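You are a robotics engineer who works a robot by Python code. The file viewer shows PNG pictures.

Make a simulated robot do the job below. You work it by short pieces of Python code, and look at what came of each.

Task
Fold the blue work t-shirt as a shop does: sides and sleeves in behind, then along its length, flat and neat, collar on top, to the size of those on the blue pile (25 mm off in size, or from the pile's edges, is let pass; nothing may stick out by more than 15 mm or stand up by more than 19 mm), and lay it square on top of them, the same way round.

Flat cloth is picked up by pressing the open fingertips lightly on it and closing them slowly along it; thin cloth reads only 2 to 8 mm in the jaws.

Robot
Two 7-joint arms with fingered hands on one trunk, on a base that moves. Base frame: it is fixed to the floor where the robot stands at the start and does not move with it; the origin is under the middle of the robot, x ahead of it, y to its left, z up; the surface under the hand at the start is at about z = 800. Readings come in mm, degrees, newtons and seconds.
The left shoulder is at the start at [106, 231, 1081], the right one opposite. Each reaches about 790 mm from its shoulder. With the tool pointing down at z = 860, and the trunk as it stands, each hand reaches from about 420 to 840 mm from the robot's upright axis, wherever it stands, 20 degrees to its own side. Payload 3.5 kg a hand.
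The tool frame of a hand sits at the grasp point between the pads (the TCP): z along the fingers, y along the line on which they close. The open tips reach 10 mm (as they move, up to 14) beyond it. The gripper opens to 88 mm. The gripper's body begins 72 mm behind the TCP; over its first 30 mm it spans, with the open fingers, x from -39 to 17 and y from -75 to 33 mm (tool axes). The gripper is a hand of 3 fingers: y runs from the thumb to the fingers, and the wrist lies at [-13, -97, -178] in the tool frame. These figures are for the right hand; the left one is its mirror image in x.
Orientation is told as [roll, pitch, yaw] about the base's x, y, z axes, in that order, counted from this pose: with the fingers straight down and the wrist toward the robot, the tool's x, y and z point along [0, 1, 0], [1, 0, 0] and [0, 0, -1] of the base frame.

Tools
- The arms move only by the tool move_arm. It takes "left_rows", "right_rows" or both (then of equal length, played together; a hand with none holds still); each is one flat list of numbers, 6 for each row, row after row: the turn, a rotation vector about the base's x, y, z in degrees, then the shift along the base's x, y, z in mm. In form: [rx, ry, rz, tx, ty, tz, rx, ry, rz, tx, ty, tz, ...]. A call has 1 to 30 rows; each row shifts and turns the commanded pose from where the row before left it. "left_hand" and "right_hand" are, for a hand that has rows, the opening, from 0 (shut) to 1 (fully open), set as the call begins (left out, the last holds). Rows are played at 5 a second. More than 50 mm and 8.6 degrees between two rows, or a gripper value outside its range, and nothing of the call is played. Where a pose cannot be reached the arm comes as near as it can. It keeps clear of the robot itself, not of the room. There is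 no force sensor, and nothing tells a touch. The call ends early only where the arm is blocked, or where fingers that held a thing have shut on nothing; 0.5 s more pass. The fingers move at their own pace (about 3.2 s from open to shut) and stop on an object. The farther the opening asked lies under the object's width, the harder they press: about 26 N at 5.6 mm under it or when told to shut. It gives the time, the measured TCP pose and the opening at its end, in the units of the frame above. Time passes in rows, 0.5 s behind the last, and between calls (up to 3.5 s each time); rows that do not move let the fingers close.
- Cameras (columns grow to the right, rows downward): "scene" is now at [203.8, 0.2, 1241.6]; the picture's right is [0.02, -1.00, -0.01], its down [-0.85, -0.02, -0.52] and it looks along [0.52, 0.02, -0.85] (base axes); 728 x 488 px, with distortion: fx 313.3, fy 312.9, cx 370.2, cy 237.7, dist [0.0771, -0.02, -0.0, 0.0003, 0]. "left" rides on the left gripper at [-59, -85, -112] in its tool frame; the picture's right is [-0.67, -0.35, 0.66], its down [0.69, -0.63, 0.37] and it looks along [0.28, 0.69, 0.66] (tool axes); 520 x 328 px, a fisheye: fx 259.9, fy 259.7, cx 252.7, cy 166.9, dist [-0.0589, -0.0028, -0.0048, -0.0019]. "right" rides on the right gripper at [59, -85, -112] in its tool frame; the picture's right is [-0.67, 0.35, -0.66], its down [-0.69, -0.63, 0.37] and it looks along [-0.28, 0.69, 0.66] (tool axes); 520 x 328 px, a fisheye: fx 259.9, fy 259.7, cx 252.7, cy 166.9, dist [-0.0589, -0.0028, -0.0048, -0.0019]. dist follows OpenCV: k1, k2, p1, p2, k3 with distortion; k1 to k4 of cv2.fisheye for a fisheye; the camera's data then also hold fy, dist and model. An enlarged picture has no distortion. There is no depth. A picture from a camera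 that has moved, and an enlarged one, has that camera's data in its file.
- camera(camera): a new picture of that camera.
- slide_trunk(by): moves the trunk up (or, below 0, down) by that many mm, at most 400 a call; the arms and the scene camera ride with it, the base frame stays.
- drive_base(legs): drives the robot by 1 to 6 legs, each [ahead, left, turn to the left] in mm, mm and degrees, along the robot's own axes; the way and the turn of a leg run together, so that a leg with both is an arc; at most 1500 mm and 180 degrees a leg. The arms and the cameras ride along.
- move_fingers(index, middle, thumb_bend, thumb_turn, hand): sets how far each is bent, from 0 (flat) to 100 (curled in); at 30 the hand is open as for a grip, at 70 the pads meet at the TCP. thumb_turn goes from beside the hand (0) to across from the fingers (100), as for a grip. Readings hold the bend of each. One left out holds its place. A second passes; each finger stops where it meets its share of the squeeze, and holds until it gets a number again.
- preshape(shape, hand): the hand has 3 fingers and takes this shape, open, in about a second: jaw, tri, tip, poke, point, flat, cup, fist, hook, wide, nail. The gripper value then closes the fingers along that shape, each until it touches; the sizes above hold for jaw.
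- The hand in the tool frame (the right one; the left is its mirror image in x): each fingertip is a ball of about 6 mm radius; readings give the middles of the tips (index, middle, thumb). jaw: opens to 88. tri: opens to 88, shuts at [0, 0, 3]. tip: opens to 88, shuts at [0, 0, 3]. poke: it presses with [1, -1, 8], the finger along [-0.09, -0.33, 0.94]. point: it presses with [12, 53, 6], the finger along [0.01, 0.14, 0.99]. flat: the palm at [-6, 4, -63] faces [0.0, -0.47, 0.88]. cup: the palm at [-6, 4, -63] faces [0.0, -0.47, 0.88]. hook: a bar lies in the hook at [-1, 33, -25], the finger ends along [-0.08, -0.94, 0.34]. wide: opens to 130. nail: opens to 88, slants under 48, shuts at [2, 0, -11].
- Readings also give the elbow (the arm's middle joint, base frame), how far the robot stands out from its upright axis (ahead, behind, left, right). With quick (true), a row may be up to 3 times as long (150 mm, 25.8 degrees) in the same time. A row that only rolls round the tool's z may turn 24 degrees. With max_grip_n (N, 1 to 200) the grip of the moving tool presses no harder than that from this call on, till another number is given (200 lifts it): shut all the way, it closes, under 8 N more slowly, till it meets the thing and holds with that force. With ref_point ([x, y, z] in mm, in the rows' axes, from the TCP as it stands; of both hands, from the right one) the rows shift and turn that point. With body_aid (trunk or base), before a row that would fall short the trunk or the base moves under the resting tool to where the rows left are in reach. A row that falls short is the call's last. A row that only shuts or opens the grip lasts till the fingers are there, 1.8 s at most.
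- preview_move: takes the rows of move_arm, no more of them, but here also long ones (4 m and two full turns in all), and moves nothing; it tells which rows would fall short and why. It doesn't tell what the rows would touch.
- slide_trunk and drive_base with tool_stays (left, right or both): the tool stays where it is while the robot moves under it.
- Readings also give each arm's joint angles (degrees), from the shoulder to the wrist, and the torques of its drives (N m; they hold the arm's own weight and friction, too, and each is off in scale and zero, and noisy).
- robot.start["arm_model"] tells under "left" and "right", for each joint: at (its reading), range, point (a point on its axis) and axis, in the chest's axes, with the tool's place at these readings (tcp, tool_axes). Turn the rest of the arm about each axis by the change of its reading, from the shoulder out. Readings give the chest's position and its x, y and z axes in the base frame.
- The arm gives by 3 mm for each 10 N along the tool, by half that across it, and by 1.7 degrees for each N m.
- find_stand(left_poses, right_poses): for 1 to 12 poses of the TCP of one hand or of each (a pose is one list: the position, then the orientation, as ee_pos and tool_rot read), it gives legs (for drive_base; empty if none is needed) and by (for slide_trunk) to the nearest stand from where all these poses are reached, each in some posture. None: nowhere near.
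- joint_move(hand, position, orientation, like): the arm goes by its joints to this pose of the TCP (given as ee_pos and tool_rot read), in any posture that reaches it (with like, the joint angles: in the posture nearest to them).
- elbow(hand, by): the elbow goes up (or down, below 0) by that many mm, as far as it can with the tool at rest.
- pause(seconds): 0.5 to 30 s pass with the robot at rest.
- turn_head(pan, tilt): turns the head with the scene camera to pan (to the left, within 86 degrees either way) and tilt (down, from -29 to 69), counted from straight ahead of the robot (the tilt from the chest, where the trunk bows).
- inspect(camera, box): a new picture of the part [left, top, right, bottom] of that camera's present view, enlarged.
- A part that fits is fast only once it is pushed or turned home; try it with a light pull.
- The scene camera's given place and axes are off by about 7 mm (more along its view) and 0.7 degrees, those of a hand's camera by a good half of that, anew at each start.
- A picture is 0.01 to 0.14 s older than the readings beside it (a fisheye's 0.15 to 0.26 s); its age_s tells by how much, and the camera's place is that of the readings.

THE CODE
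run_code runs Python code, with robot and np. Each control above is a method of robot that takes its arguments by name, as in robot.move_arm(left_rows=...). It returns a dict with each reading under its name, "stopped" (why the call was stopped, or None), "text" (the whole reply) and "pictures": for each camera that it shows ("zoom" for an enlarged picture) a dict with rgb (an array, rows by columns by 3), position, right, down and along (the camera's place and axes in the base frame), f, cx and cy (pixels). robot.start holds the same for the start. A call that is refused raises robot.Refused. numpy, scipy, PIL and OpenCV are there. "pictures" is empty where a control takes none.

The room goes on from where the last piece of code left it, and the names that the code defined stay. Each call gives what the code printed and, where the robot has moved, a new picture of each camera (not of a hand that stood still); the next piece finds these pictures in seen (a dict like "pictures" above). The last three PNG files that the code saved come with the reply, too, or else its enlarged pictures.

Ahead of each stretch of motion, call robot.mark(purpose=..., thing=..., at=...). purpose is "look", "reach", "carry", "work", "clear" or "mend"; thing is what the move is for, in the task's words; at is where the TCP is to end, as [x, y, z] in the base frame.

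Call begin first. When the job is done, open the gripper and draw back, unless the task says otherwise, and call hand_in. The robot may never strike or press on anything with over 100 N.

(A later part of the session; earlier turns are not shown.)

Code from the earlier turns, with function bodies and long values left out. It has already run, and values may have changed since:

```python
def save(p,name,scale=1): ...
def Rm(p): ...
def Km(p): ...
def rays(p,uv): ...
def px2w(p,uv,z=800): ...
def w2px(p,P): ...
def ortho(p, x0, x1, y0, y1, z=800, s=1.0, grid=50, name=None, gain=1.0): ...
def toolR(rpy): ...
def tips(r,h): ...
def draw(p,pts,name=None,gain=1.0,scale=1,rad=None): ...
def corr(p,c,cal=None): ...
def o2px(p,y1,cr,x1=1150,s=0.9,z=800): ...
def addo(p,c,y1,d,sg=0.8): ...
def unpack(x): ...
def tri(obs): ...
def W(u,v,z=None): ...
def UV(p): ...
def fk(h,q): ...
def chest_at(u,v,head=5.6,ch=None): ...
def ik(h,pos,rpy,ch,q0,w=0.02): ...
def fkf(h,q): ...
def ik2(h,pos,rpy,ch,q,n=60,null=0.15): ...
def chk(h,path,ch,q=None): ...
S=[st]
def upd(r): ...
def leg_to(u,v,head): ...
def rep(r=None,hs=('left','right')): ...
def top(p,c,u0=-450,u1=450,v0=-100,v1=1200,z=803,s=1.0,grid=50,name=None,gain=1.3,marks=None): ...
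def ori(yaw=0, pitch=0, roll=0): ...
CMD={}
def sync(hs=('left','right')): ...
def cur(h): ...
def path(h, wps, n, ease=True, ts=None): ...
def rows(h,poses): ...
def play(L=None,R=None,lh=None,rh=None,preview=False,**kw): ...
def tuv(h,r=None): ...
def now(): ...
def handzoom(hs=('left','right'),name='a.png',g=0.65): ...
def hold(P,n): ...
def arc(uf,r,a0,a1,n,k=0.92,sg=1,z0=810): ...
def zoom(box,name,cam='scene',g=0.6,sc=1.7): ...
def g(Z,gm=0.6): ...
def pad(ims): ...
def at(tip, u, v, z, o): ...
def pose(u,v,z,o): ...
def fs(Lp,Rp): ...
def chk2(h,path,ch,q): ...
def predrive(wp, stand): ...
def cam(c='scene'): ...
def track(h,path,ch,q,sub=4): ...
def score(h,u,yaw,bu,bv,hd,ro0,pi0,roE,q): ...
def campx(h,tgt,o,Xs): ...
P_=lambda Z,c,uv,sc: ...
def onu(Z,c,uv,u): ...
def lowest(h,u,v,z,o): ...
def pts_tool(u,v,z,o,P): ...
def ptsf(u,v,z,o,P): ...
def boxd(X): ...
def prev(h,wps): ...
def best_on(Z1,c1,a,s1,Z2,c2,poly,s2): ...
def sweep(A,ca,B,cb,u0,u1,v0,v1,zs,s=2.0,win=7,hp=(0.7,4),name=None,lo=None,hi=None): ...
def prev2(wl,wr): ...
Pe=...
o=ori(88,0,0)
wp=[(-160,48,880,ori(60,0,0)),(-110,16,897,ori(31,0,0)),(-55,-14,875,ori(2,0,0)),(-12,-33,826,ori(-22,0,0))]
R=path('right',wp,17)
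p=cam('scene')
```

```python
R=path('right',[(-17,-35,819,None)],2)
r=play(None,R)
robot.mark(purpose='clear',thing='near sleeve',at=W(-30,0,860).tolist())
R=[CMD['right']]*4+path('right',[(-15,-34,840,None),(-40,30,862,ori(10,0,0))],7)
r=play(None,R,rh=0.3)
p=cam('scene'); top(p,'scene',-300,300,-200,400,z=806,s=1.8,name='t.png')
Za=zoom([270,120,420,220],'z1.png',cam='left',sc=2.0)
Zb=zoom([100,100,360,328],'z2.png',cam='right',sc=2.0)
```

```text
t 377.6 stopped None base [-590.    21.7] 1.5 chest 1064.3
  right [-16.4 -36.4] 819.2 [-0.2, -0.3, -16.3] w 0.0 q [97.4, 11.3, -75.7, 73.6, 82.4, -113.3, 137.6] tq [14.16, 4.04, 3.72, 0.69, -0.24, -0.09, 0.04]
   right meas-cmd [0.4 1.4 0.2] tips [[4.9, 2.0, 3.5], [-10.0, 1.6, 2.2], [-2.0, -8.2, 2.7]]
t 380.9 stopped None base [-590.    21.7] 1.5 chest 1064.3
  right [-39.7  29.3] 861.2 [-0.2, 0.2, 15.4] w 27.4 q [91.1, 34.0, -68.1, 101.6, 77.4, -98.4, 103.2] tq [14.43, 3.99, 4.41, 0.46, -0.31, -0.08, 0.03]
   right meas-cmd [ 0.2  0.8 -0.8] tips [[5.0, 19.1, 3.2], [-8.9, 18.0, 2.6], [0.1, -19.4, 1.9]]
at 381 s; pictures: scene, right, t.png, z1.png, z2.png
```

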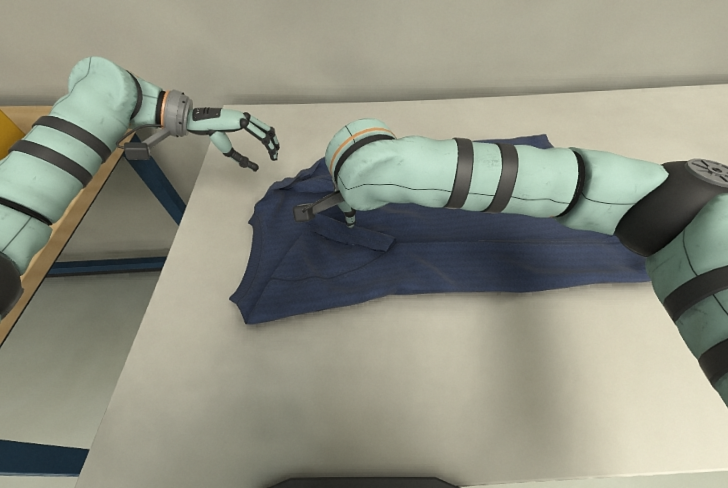

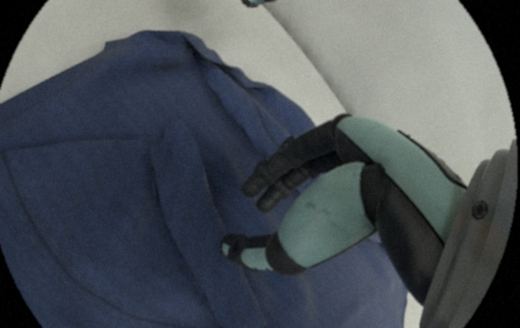

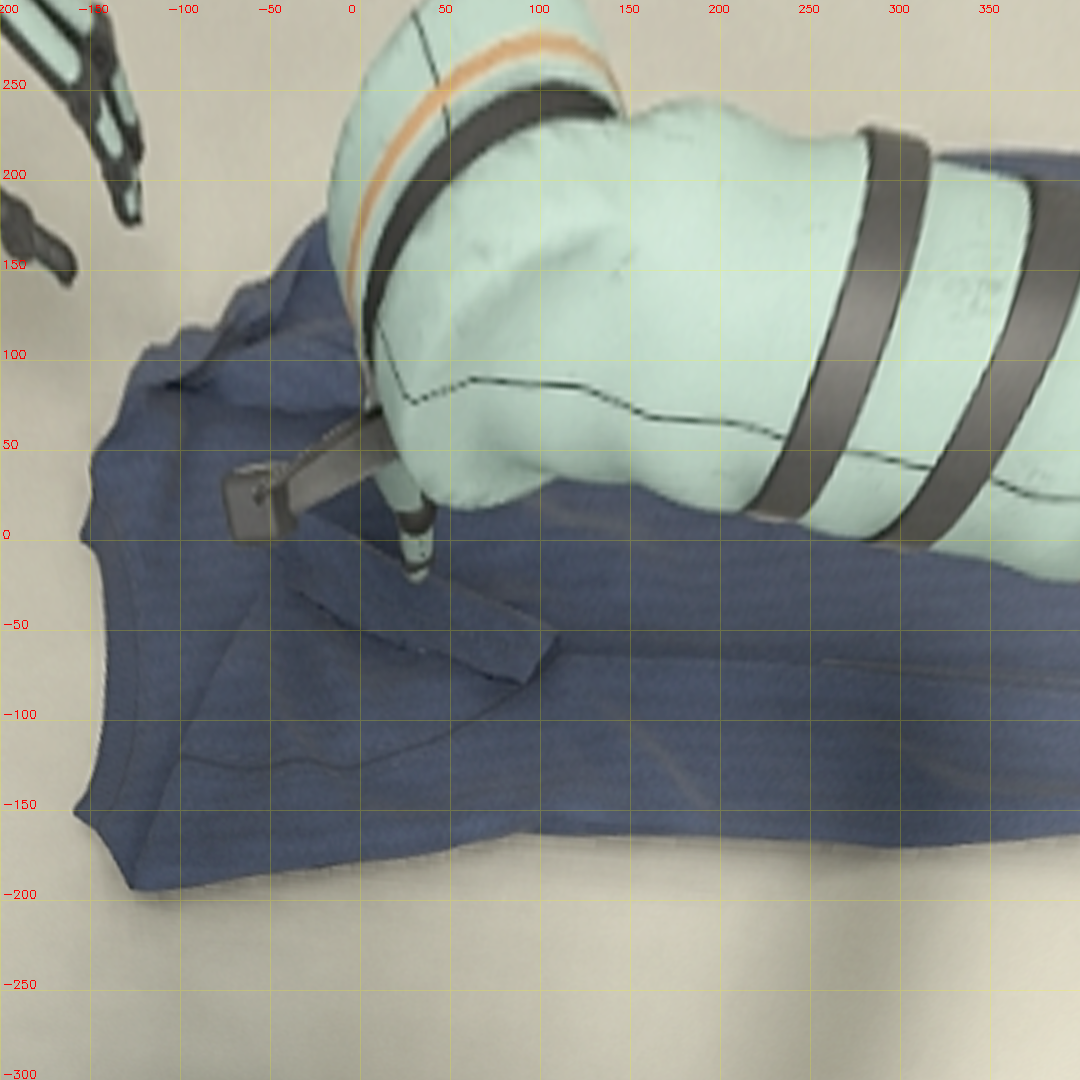

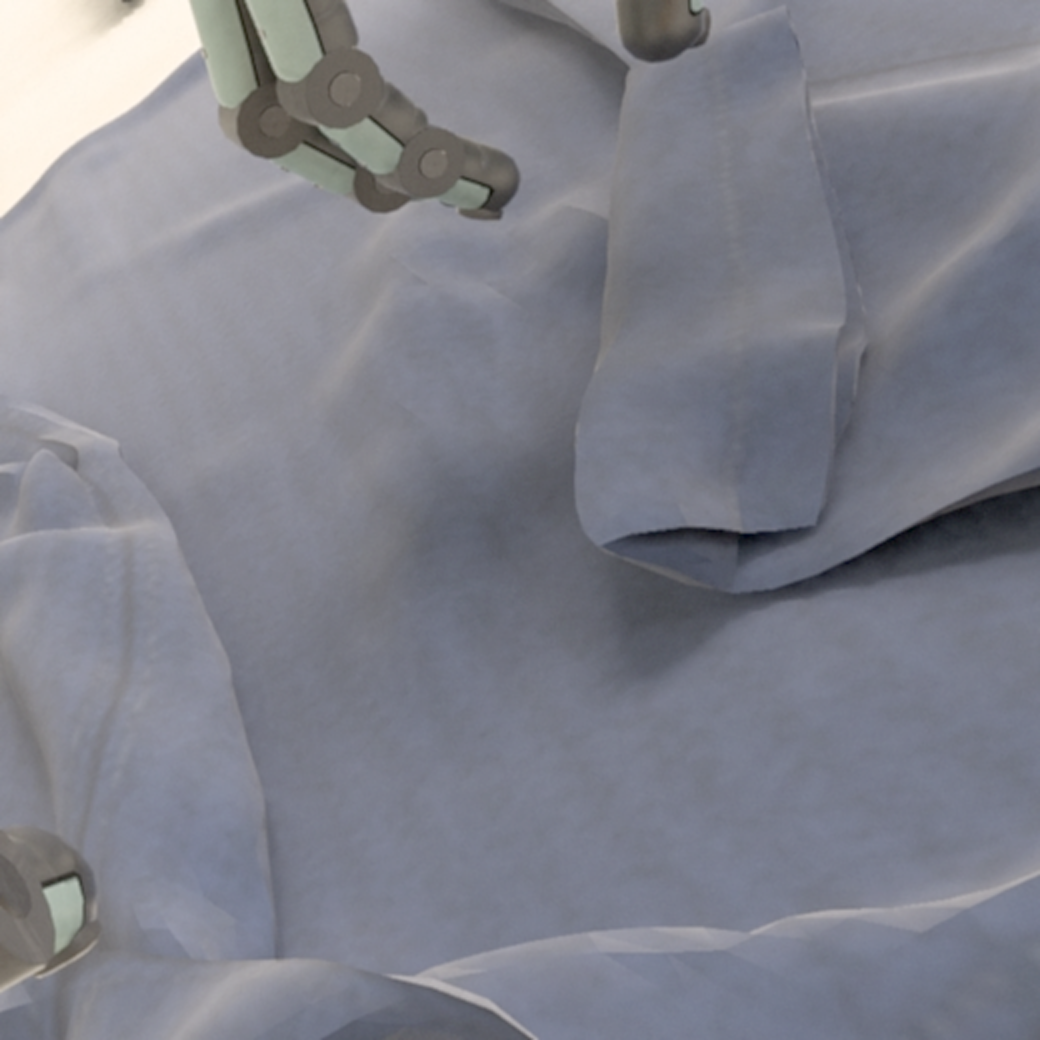

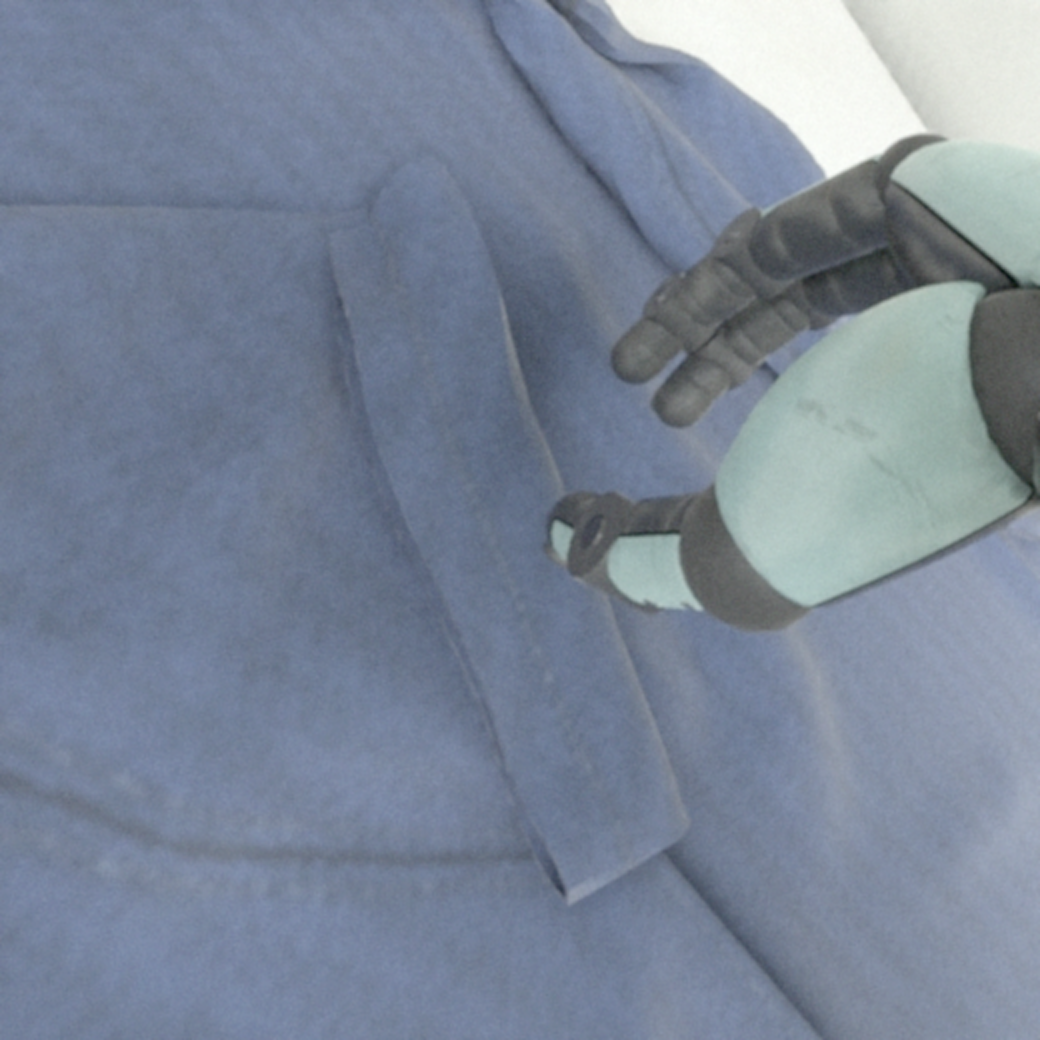

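```python
def T(obs):
    X,e=tri(obs); print(UV(X).round(1),round(X[2],1),e); return X
T([P_(Za,'left',(815,525),2),P_(Zb,'right',(333,232),2)])
T([P_(Za,'left',(785,8),2),P_(Zb,'right',(567,903),2)])
T([P_(Za,'left',(600,545),2),P_(Zb,'right',(430,155),2)])
T([P_(Za,'left',(630,66),2),P_(Zb,'right',(688,828),2)])
T([P_(Za,'left',(738,532),2),P_(Zb,'right',(372,205),2)])
Zs=zoom([240,190,440,320],'z3.png',sc=2.0)
```

```text
[-26.8 -41.8] 810.5 [0.3, 0.3]
[-92.2  90.9] 823.9 [0.1, 0.1]
[ -1.5 -43.1] 826.6 [0.0, 0.0]
[-66.  110.4] 825.2 [0.0, 0.0]
[-17.6 -41.7] 816.1 [0.6, 0.6]
at 381 s; pictures: z3.png
```

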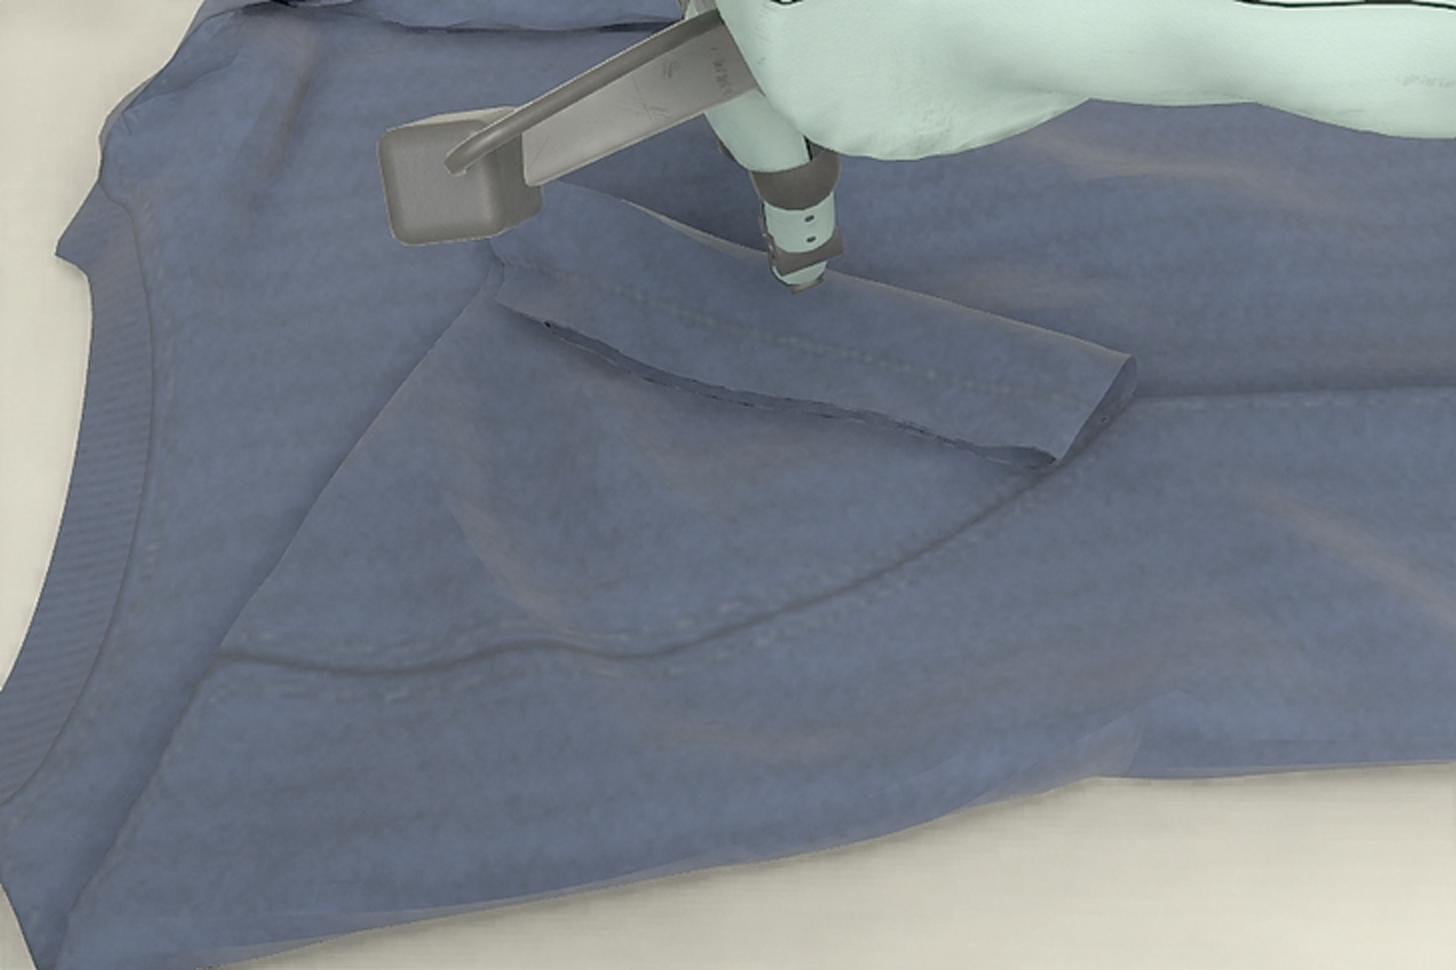

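```python
o=ori(15,-8,0)
robot.mark(purpose='work',thing='near sleeve: comb the cuff flat',at=W(20,-25,850).tolist())
wp=[(-95,55,850,o),(-122,68,830,o),(-112,72,821,o)]
wp2=[(-75,88,821,o),(-46,88,821,o),(-18,35,821,o),(14,-22,821,o),(26,-28,850,o)]
print(prev('right',wp+wp2))
r=play(None,path('right',wp,7),rh=0.0)
r=play(None,path('right',wp2,15))
p=cam('scene'); top(p,'scene',-300,300,-200,400,z=806,s=1.8,name='t.png')
Za=zoom([250,80,450,260],'z1.png',cam='left',sc=2.0)
```

```text
every row is in reach
t 383.2 stopped None base [-590.    21.7] 1.5 chest 1064.3
  right [-111.3   71.3] 820.6 [-2.1, -7.9, 20.9] w 0.0 q [80.7, 43.5, -73.1, 125.4, 60.4, -100.9, 111.8] tq [12.1, 3.76, 3.98, 1.14, -0.47, -0.11, 0.03]
   right meas-cmd [ 0.6  0.8 -0.4] tips [[4.8, 0.7, 2.9], [-9.7, 1.2, 2.2], [-1.4, -6.1, 1.3]]
t 386.6 stopped None base [-590.    21.7] 1.5 chest 1064.5
  right [ 26.7 -29.2] 849.4 [-2.2, -7.8, 20.9] w 0.0 q [92.6, 22.3, -70.0, 81.9, 62.5, -83.1, 88.8] tq [15.03, 4.89, 4.23, 0.98, -0.49, 0.16, 0.03]
   right meas-cmd [ 0.6  1.3 -0.6] tips [[5.2, -3.8, 0.9], [-10.3, -0.4, 3.5], [-2.2, 0.6, -0.1]]
at 387 s; pictures: scene, right, t.png, z1.png
```

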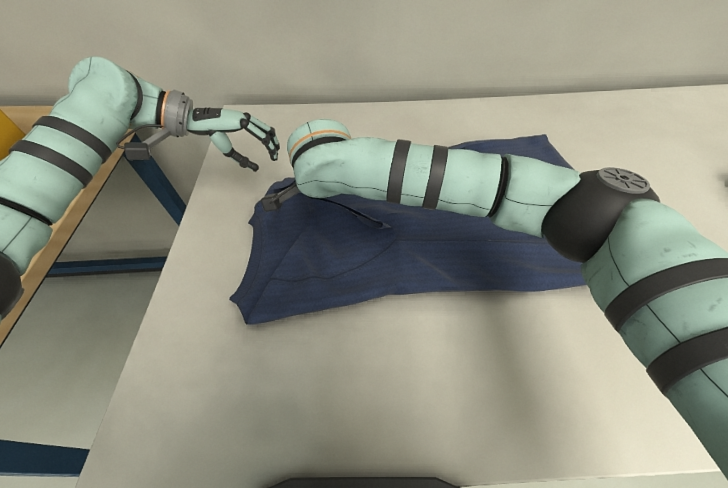

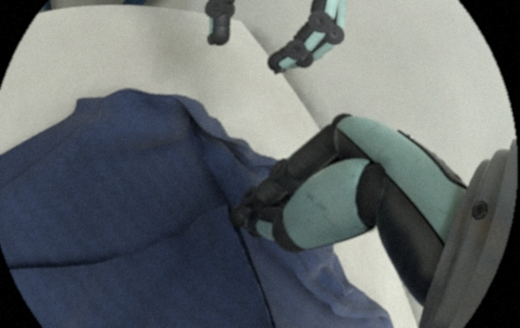

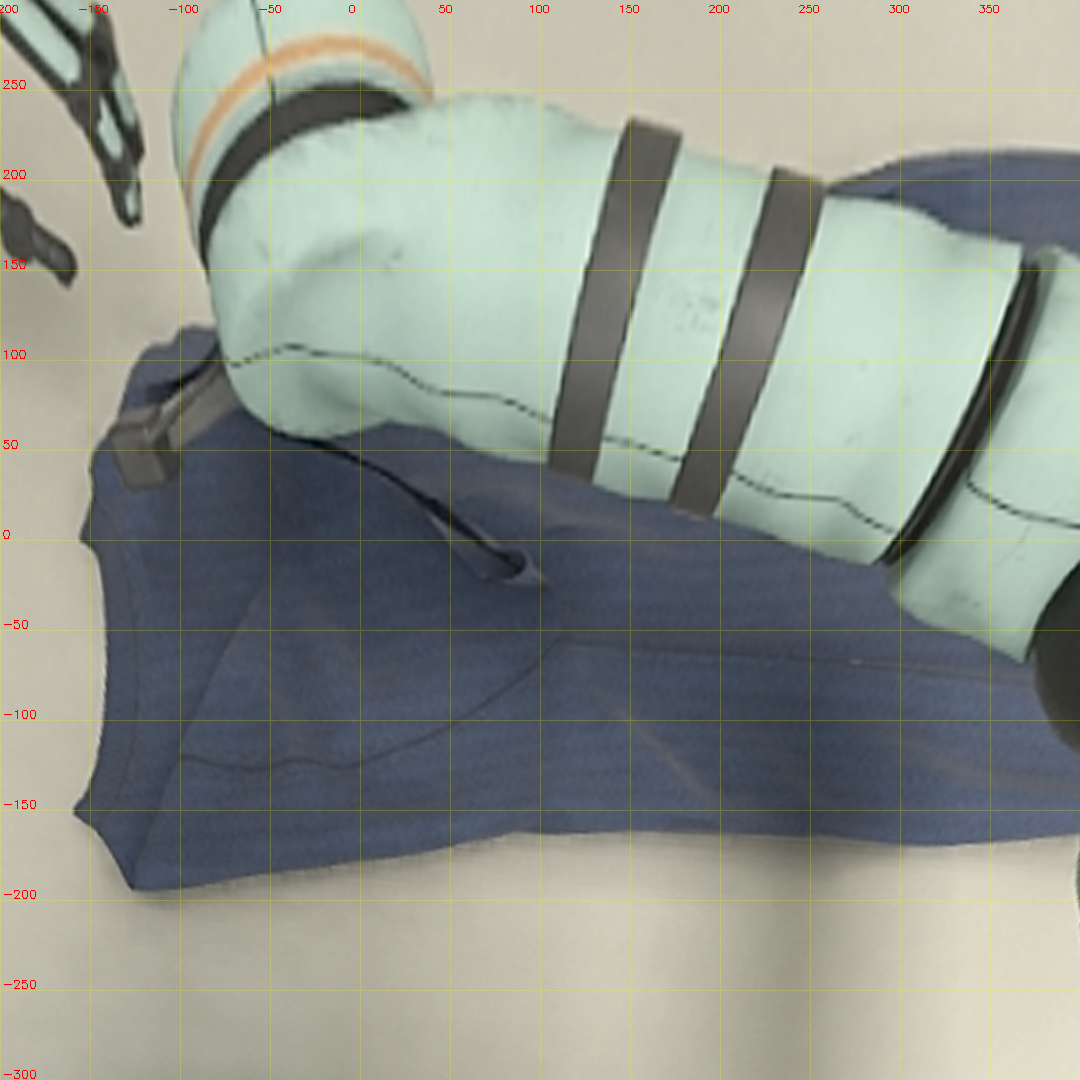

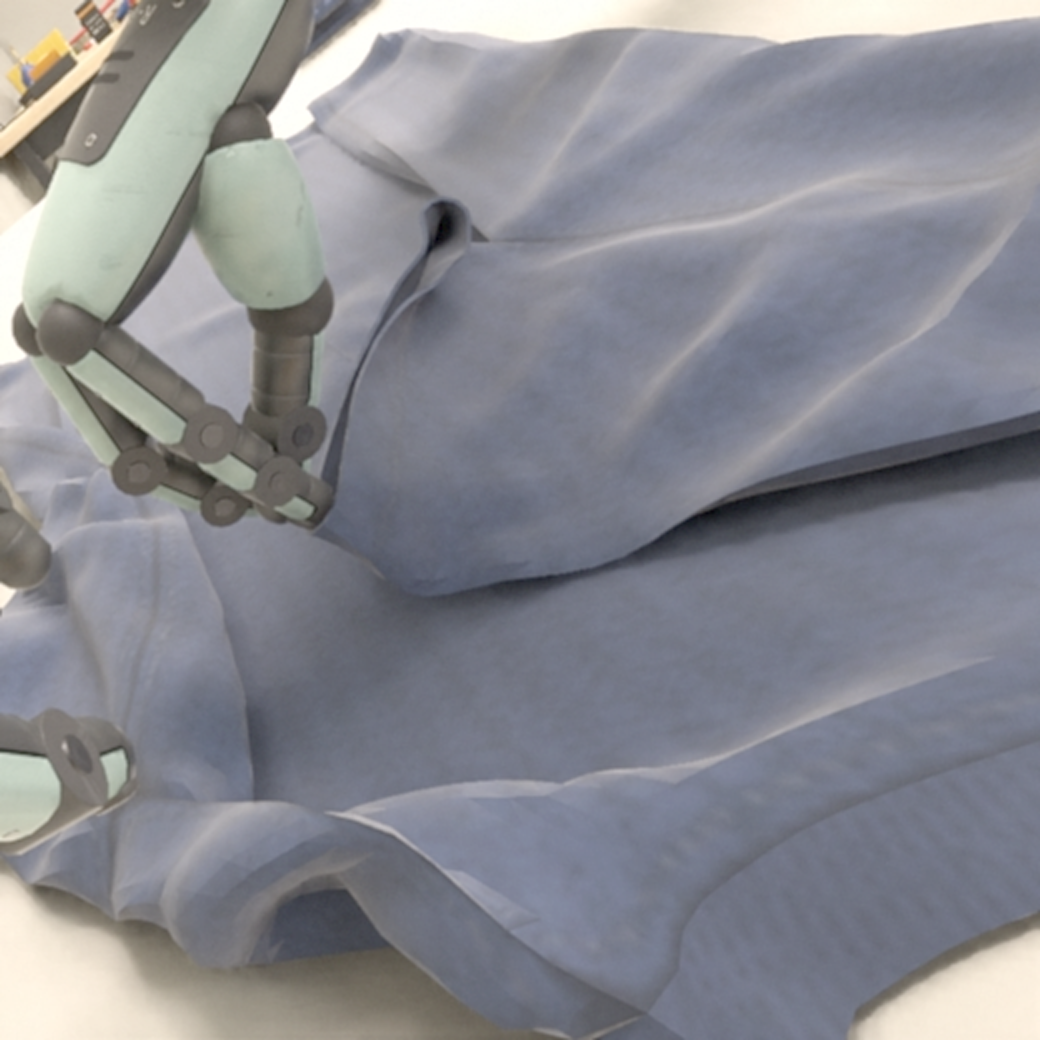

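```python
Zb=zoom([150,150,330,328],'z2.png',cam='right',sc=2.0)
Za=zoom([285,105,365,195],'z1.png',cam='left',sc=2.0)
Zs=zoom([290,180,410,250],'z3.png',sc=2.0)
print(tuv('right'),tips(S[0],'right')[:,2])
```

```text
[[ 21.8 -33.3]
 [ 29.5 -19.2]
 [ 27.8 -27.3]] [847.8 846.3 849.7]
at 387 s; pictures: z2.png, z1.png, z3.png
```

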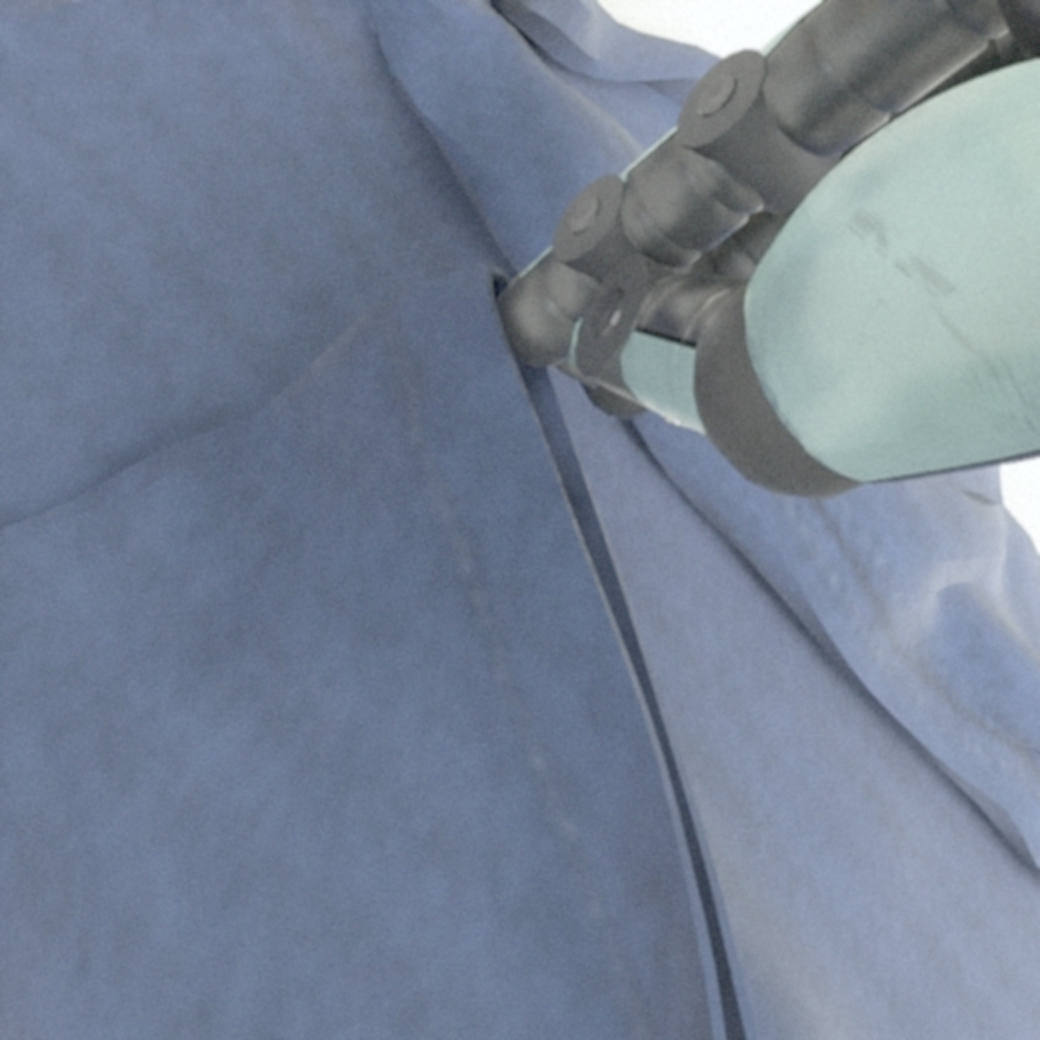

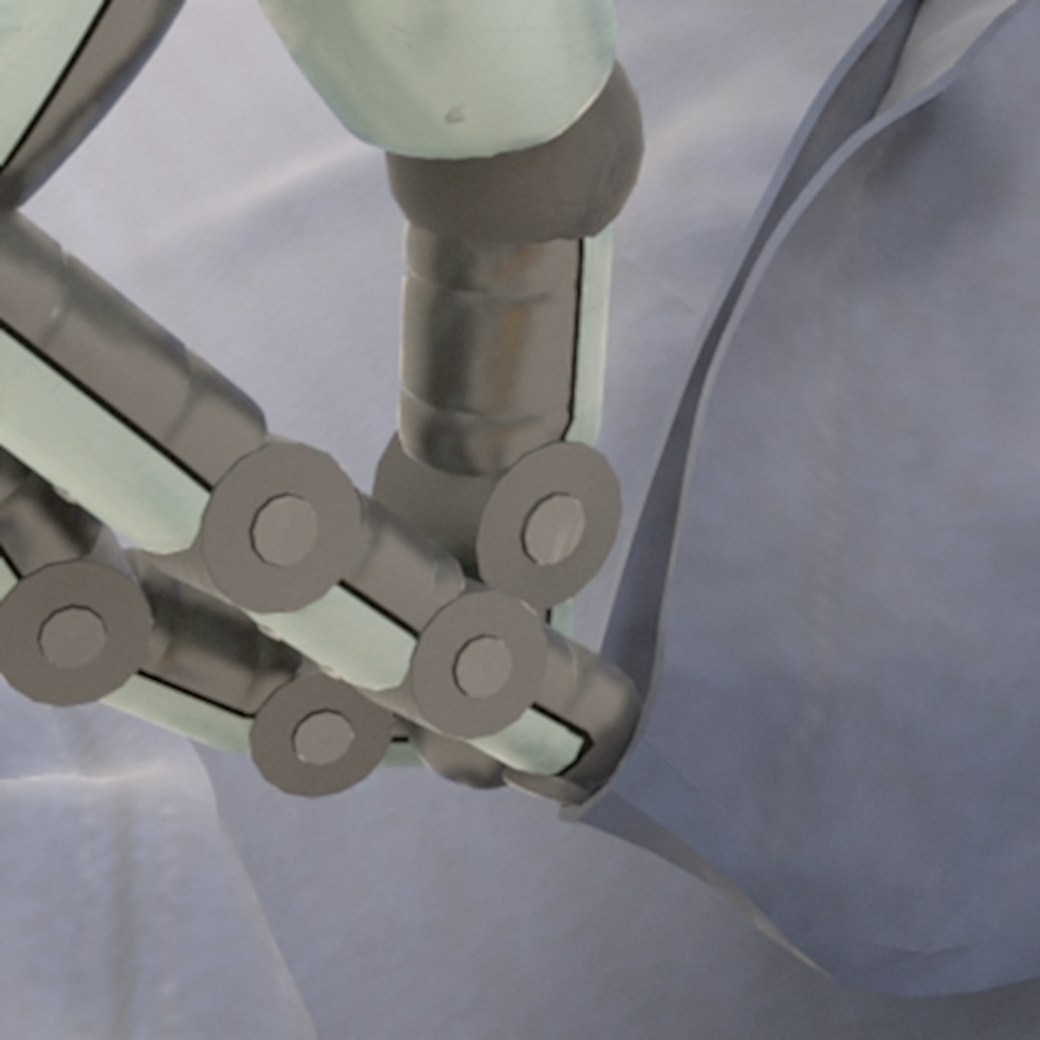

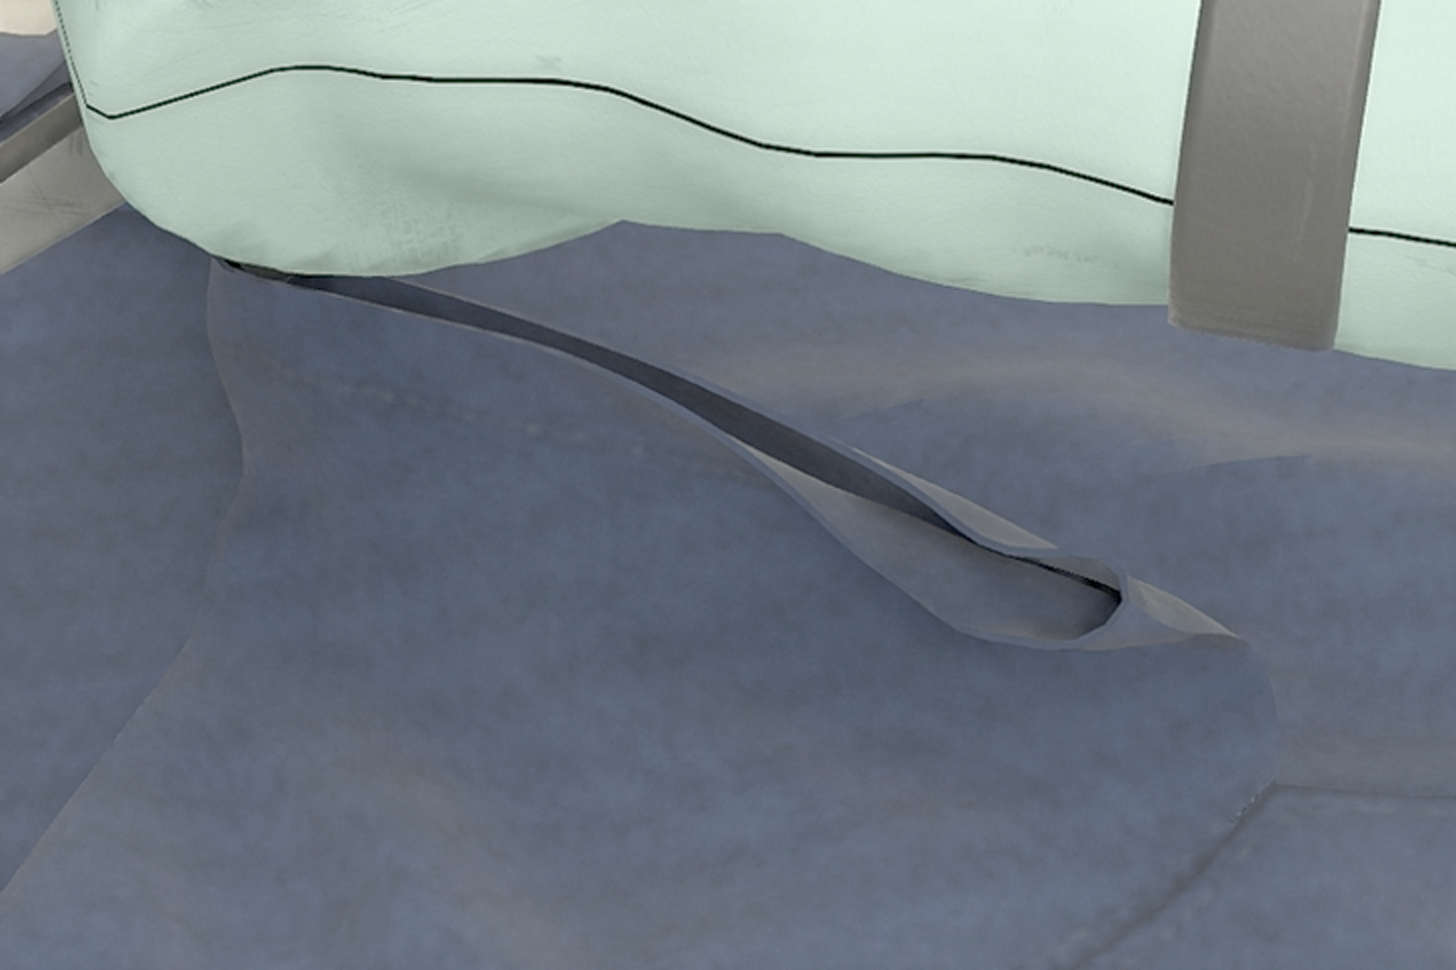

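```python
robot.mark(purpose='work',thing='near sleeve: lay the cuff flat',at=W(62,10,855).tolist())
wp=[(44,-20,834,o),(60,-10,824,o),(68,2,832,o),(66,20,862,ori(25,-8,0))]
r=play(None,path('right',wp,8))
Za=zoom([250,80,450,260],'z1.png',cam='left',sc=2.0)
Zs=zoom([270,170,430,270],'z3.png',sc=2.0)
```

```text
t 388.9 stopped None base [-590.    21.7] 1.5 chest 1064.0
  right [66.1 19.4] 861.6 [-3.6, -7.1, 30.8] w 0.0 q [92.9, 29.7, -68.6, 77.8, 68.3, -69.2, 64.5] tq [15.82, 5.23, 4.25, 0.68, -0.21, 0.14, 0.05]
   right meas-cmd [ 0.1  0.6 -0.4] tips [[5.8, -0.6, 3.3], [-10.0, 1.4, 3.3], [-2.5, -2.0, -0.2]]
at 389 s; pictures: scene, right, z1.png, z3.png
```

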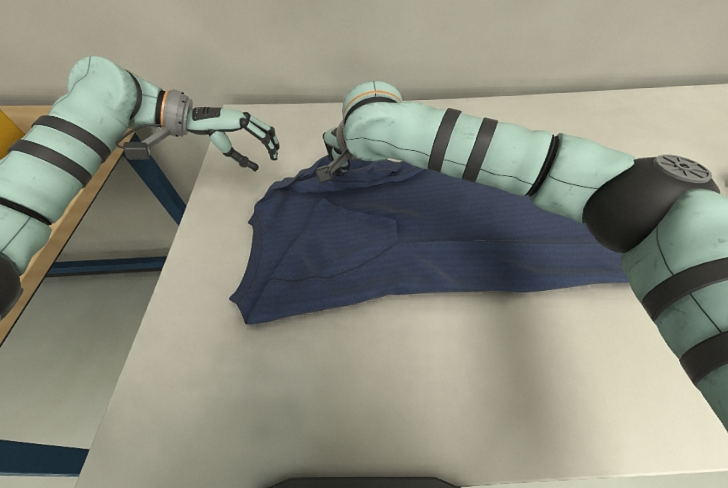

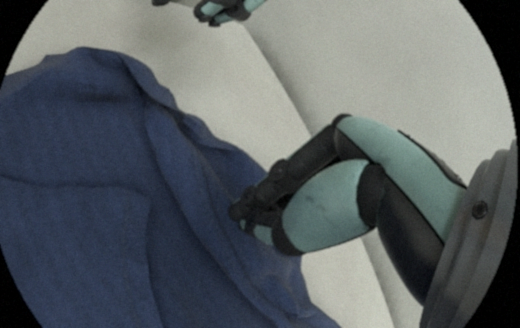

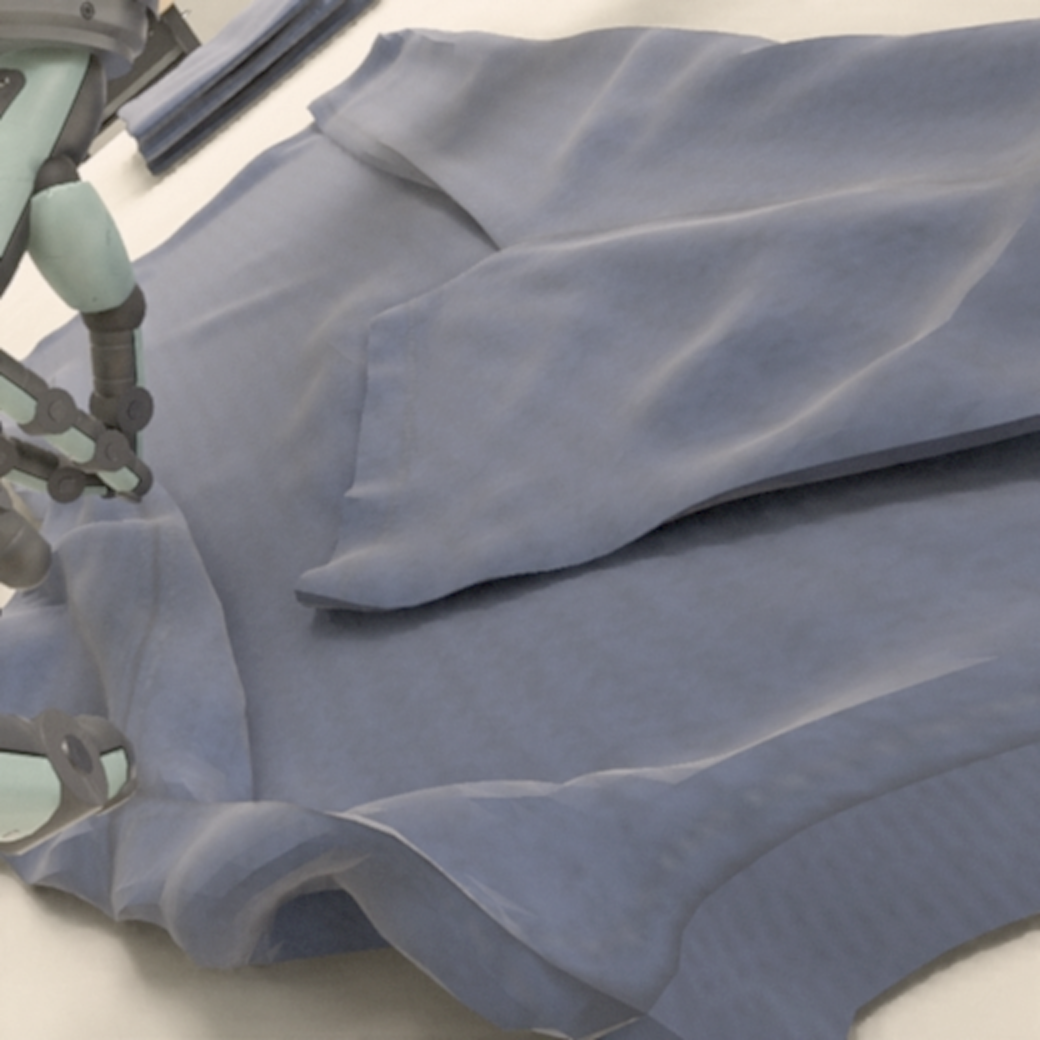

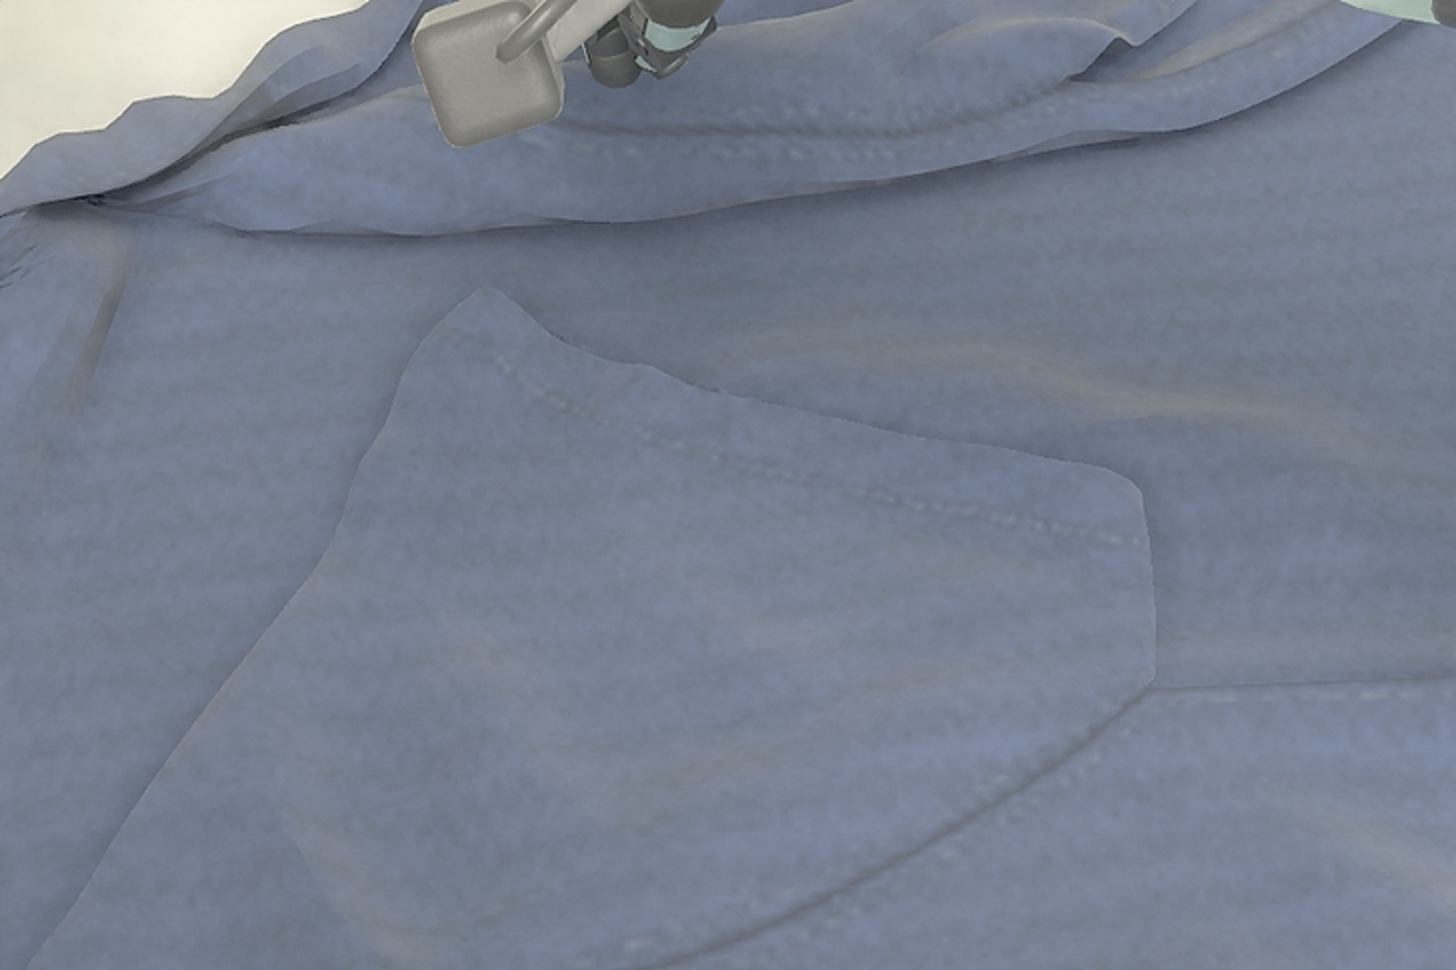

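```python
Za=zoom([190,120,340,270],'z1.png',cam='left',sc=2.0)
Zb=zoom([90,30,370,328],'z2.png',cam='right',sc=2.2)
top(Pe,'scene',20,260,-50,400,z=812,s=3,name='t.png',gain=1.8)
```

```text
at 389 s; pictures: z1.png, z2.png, t.png
```

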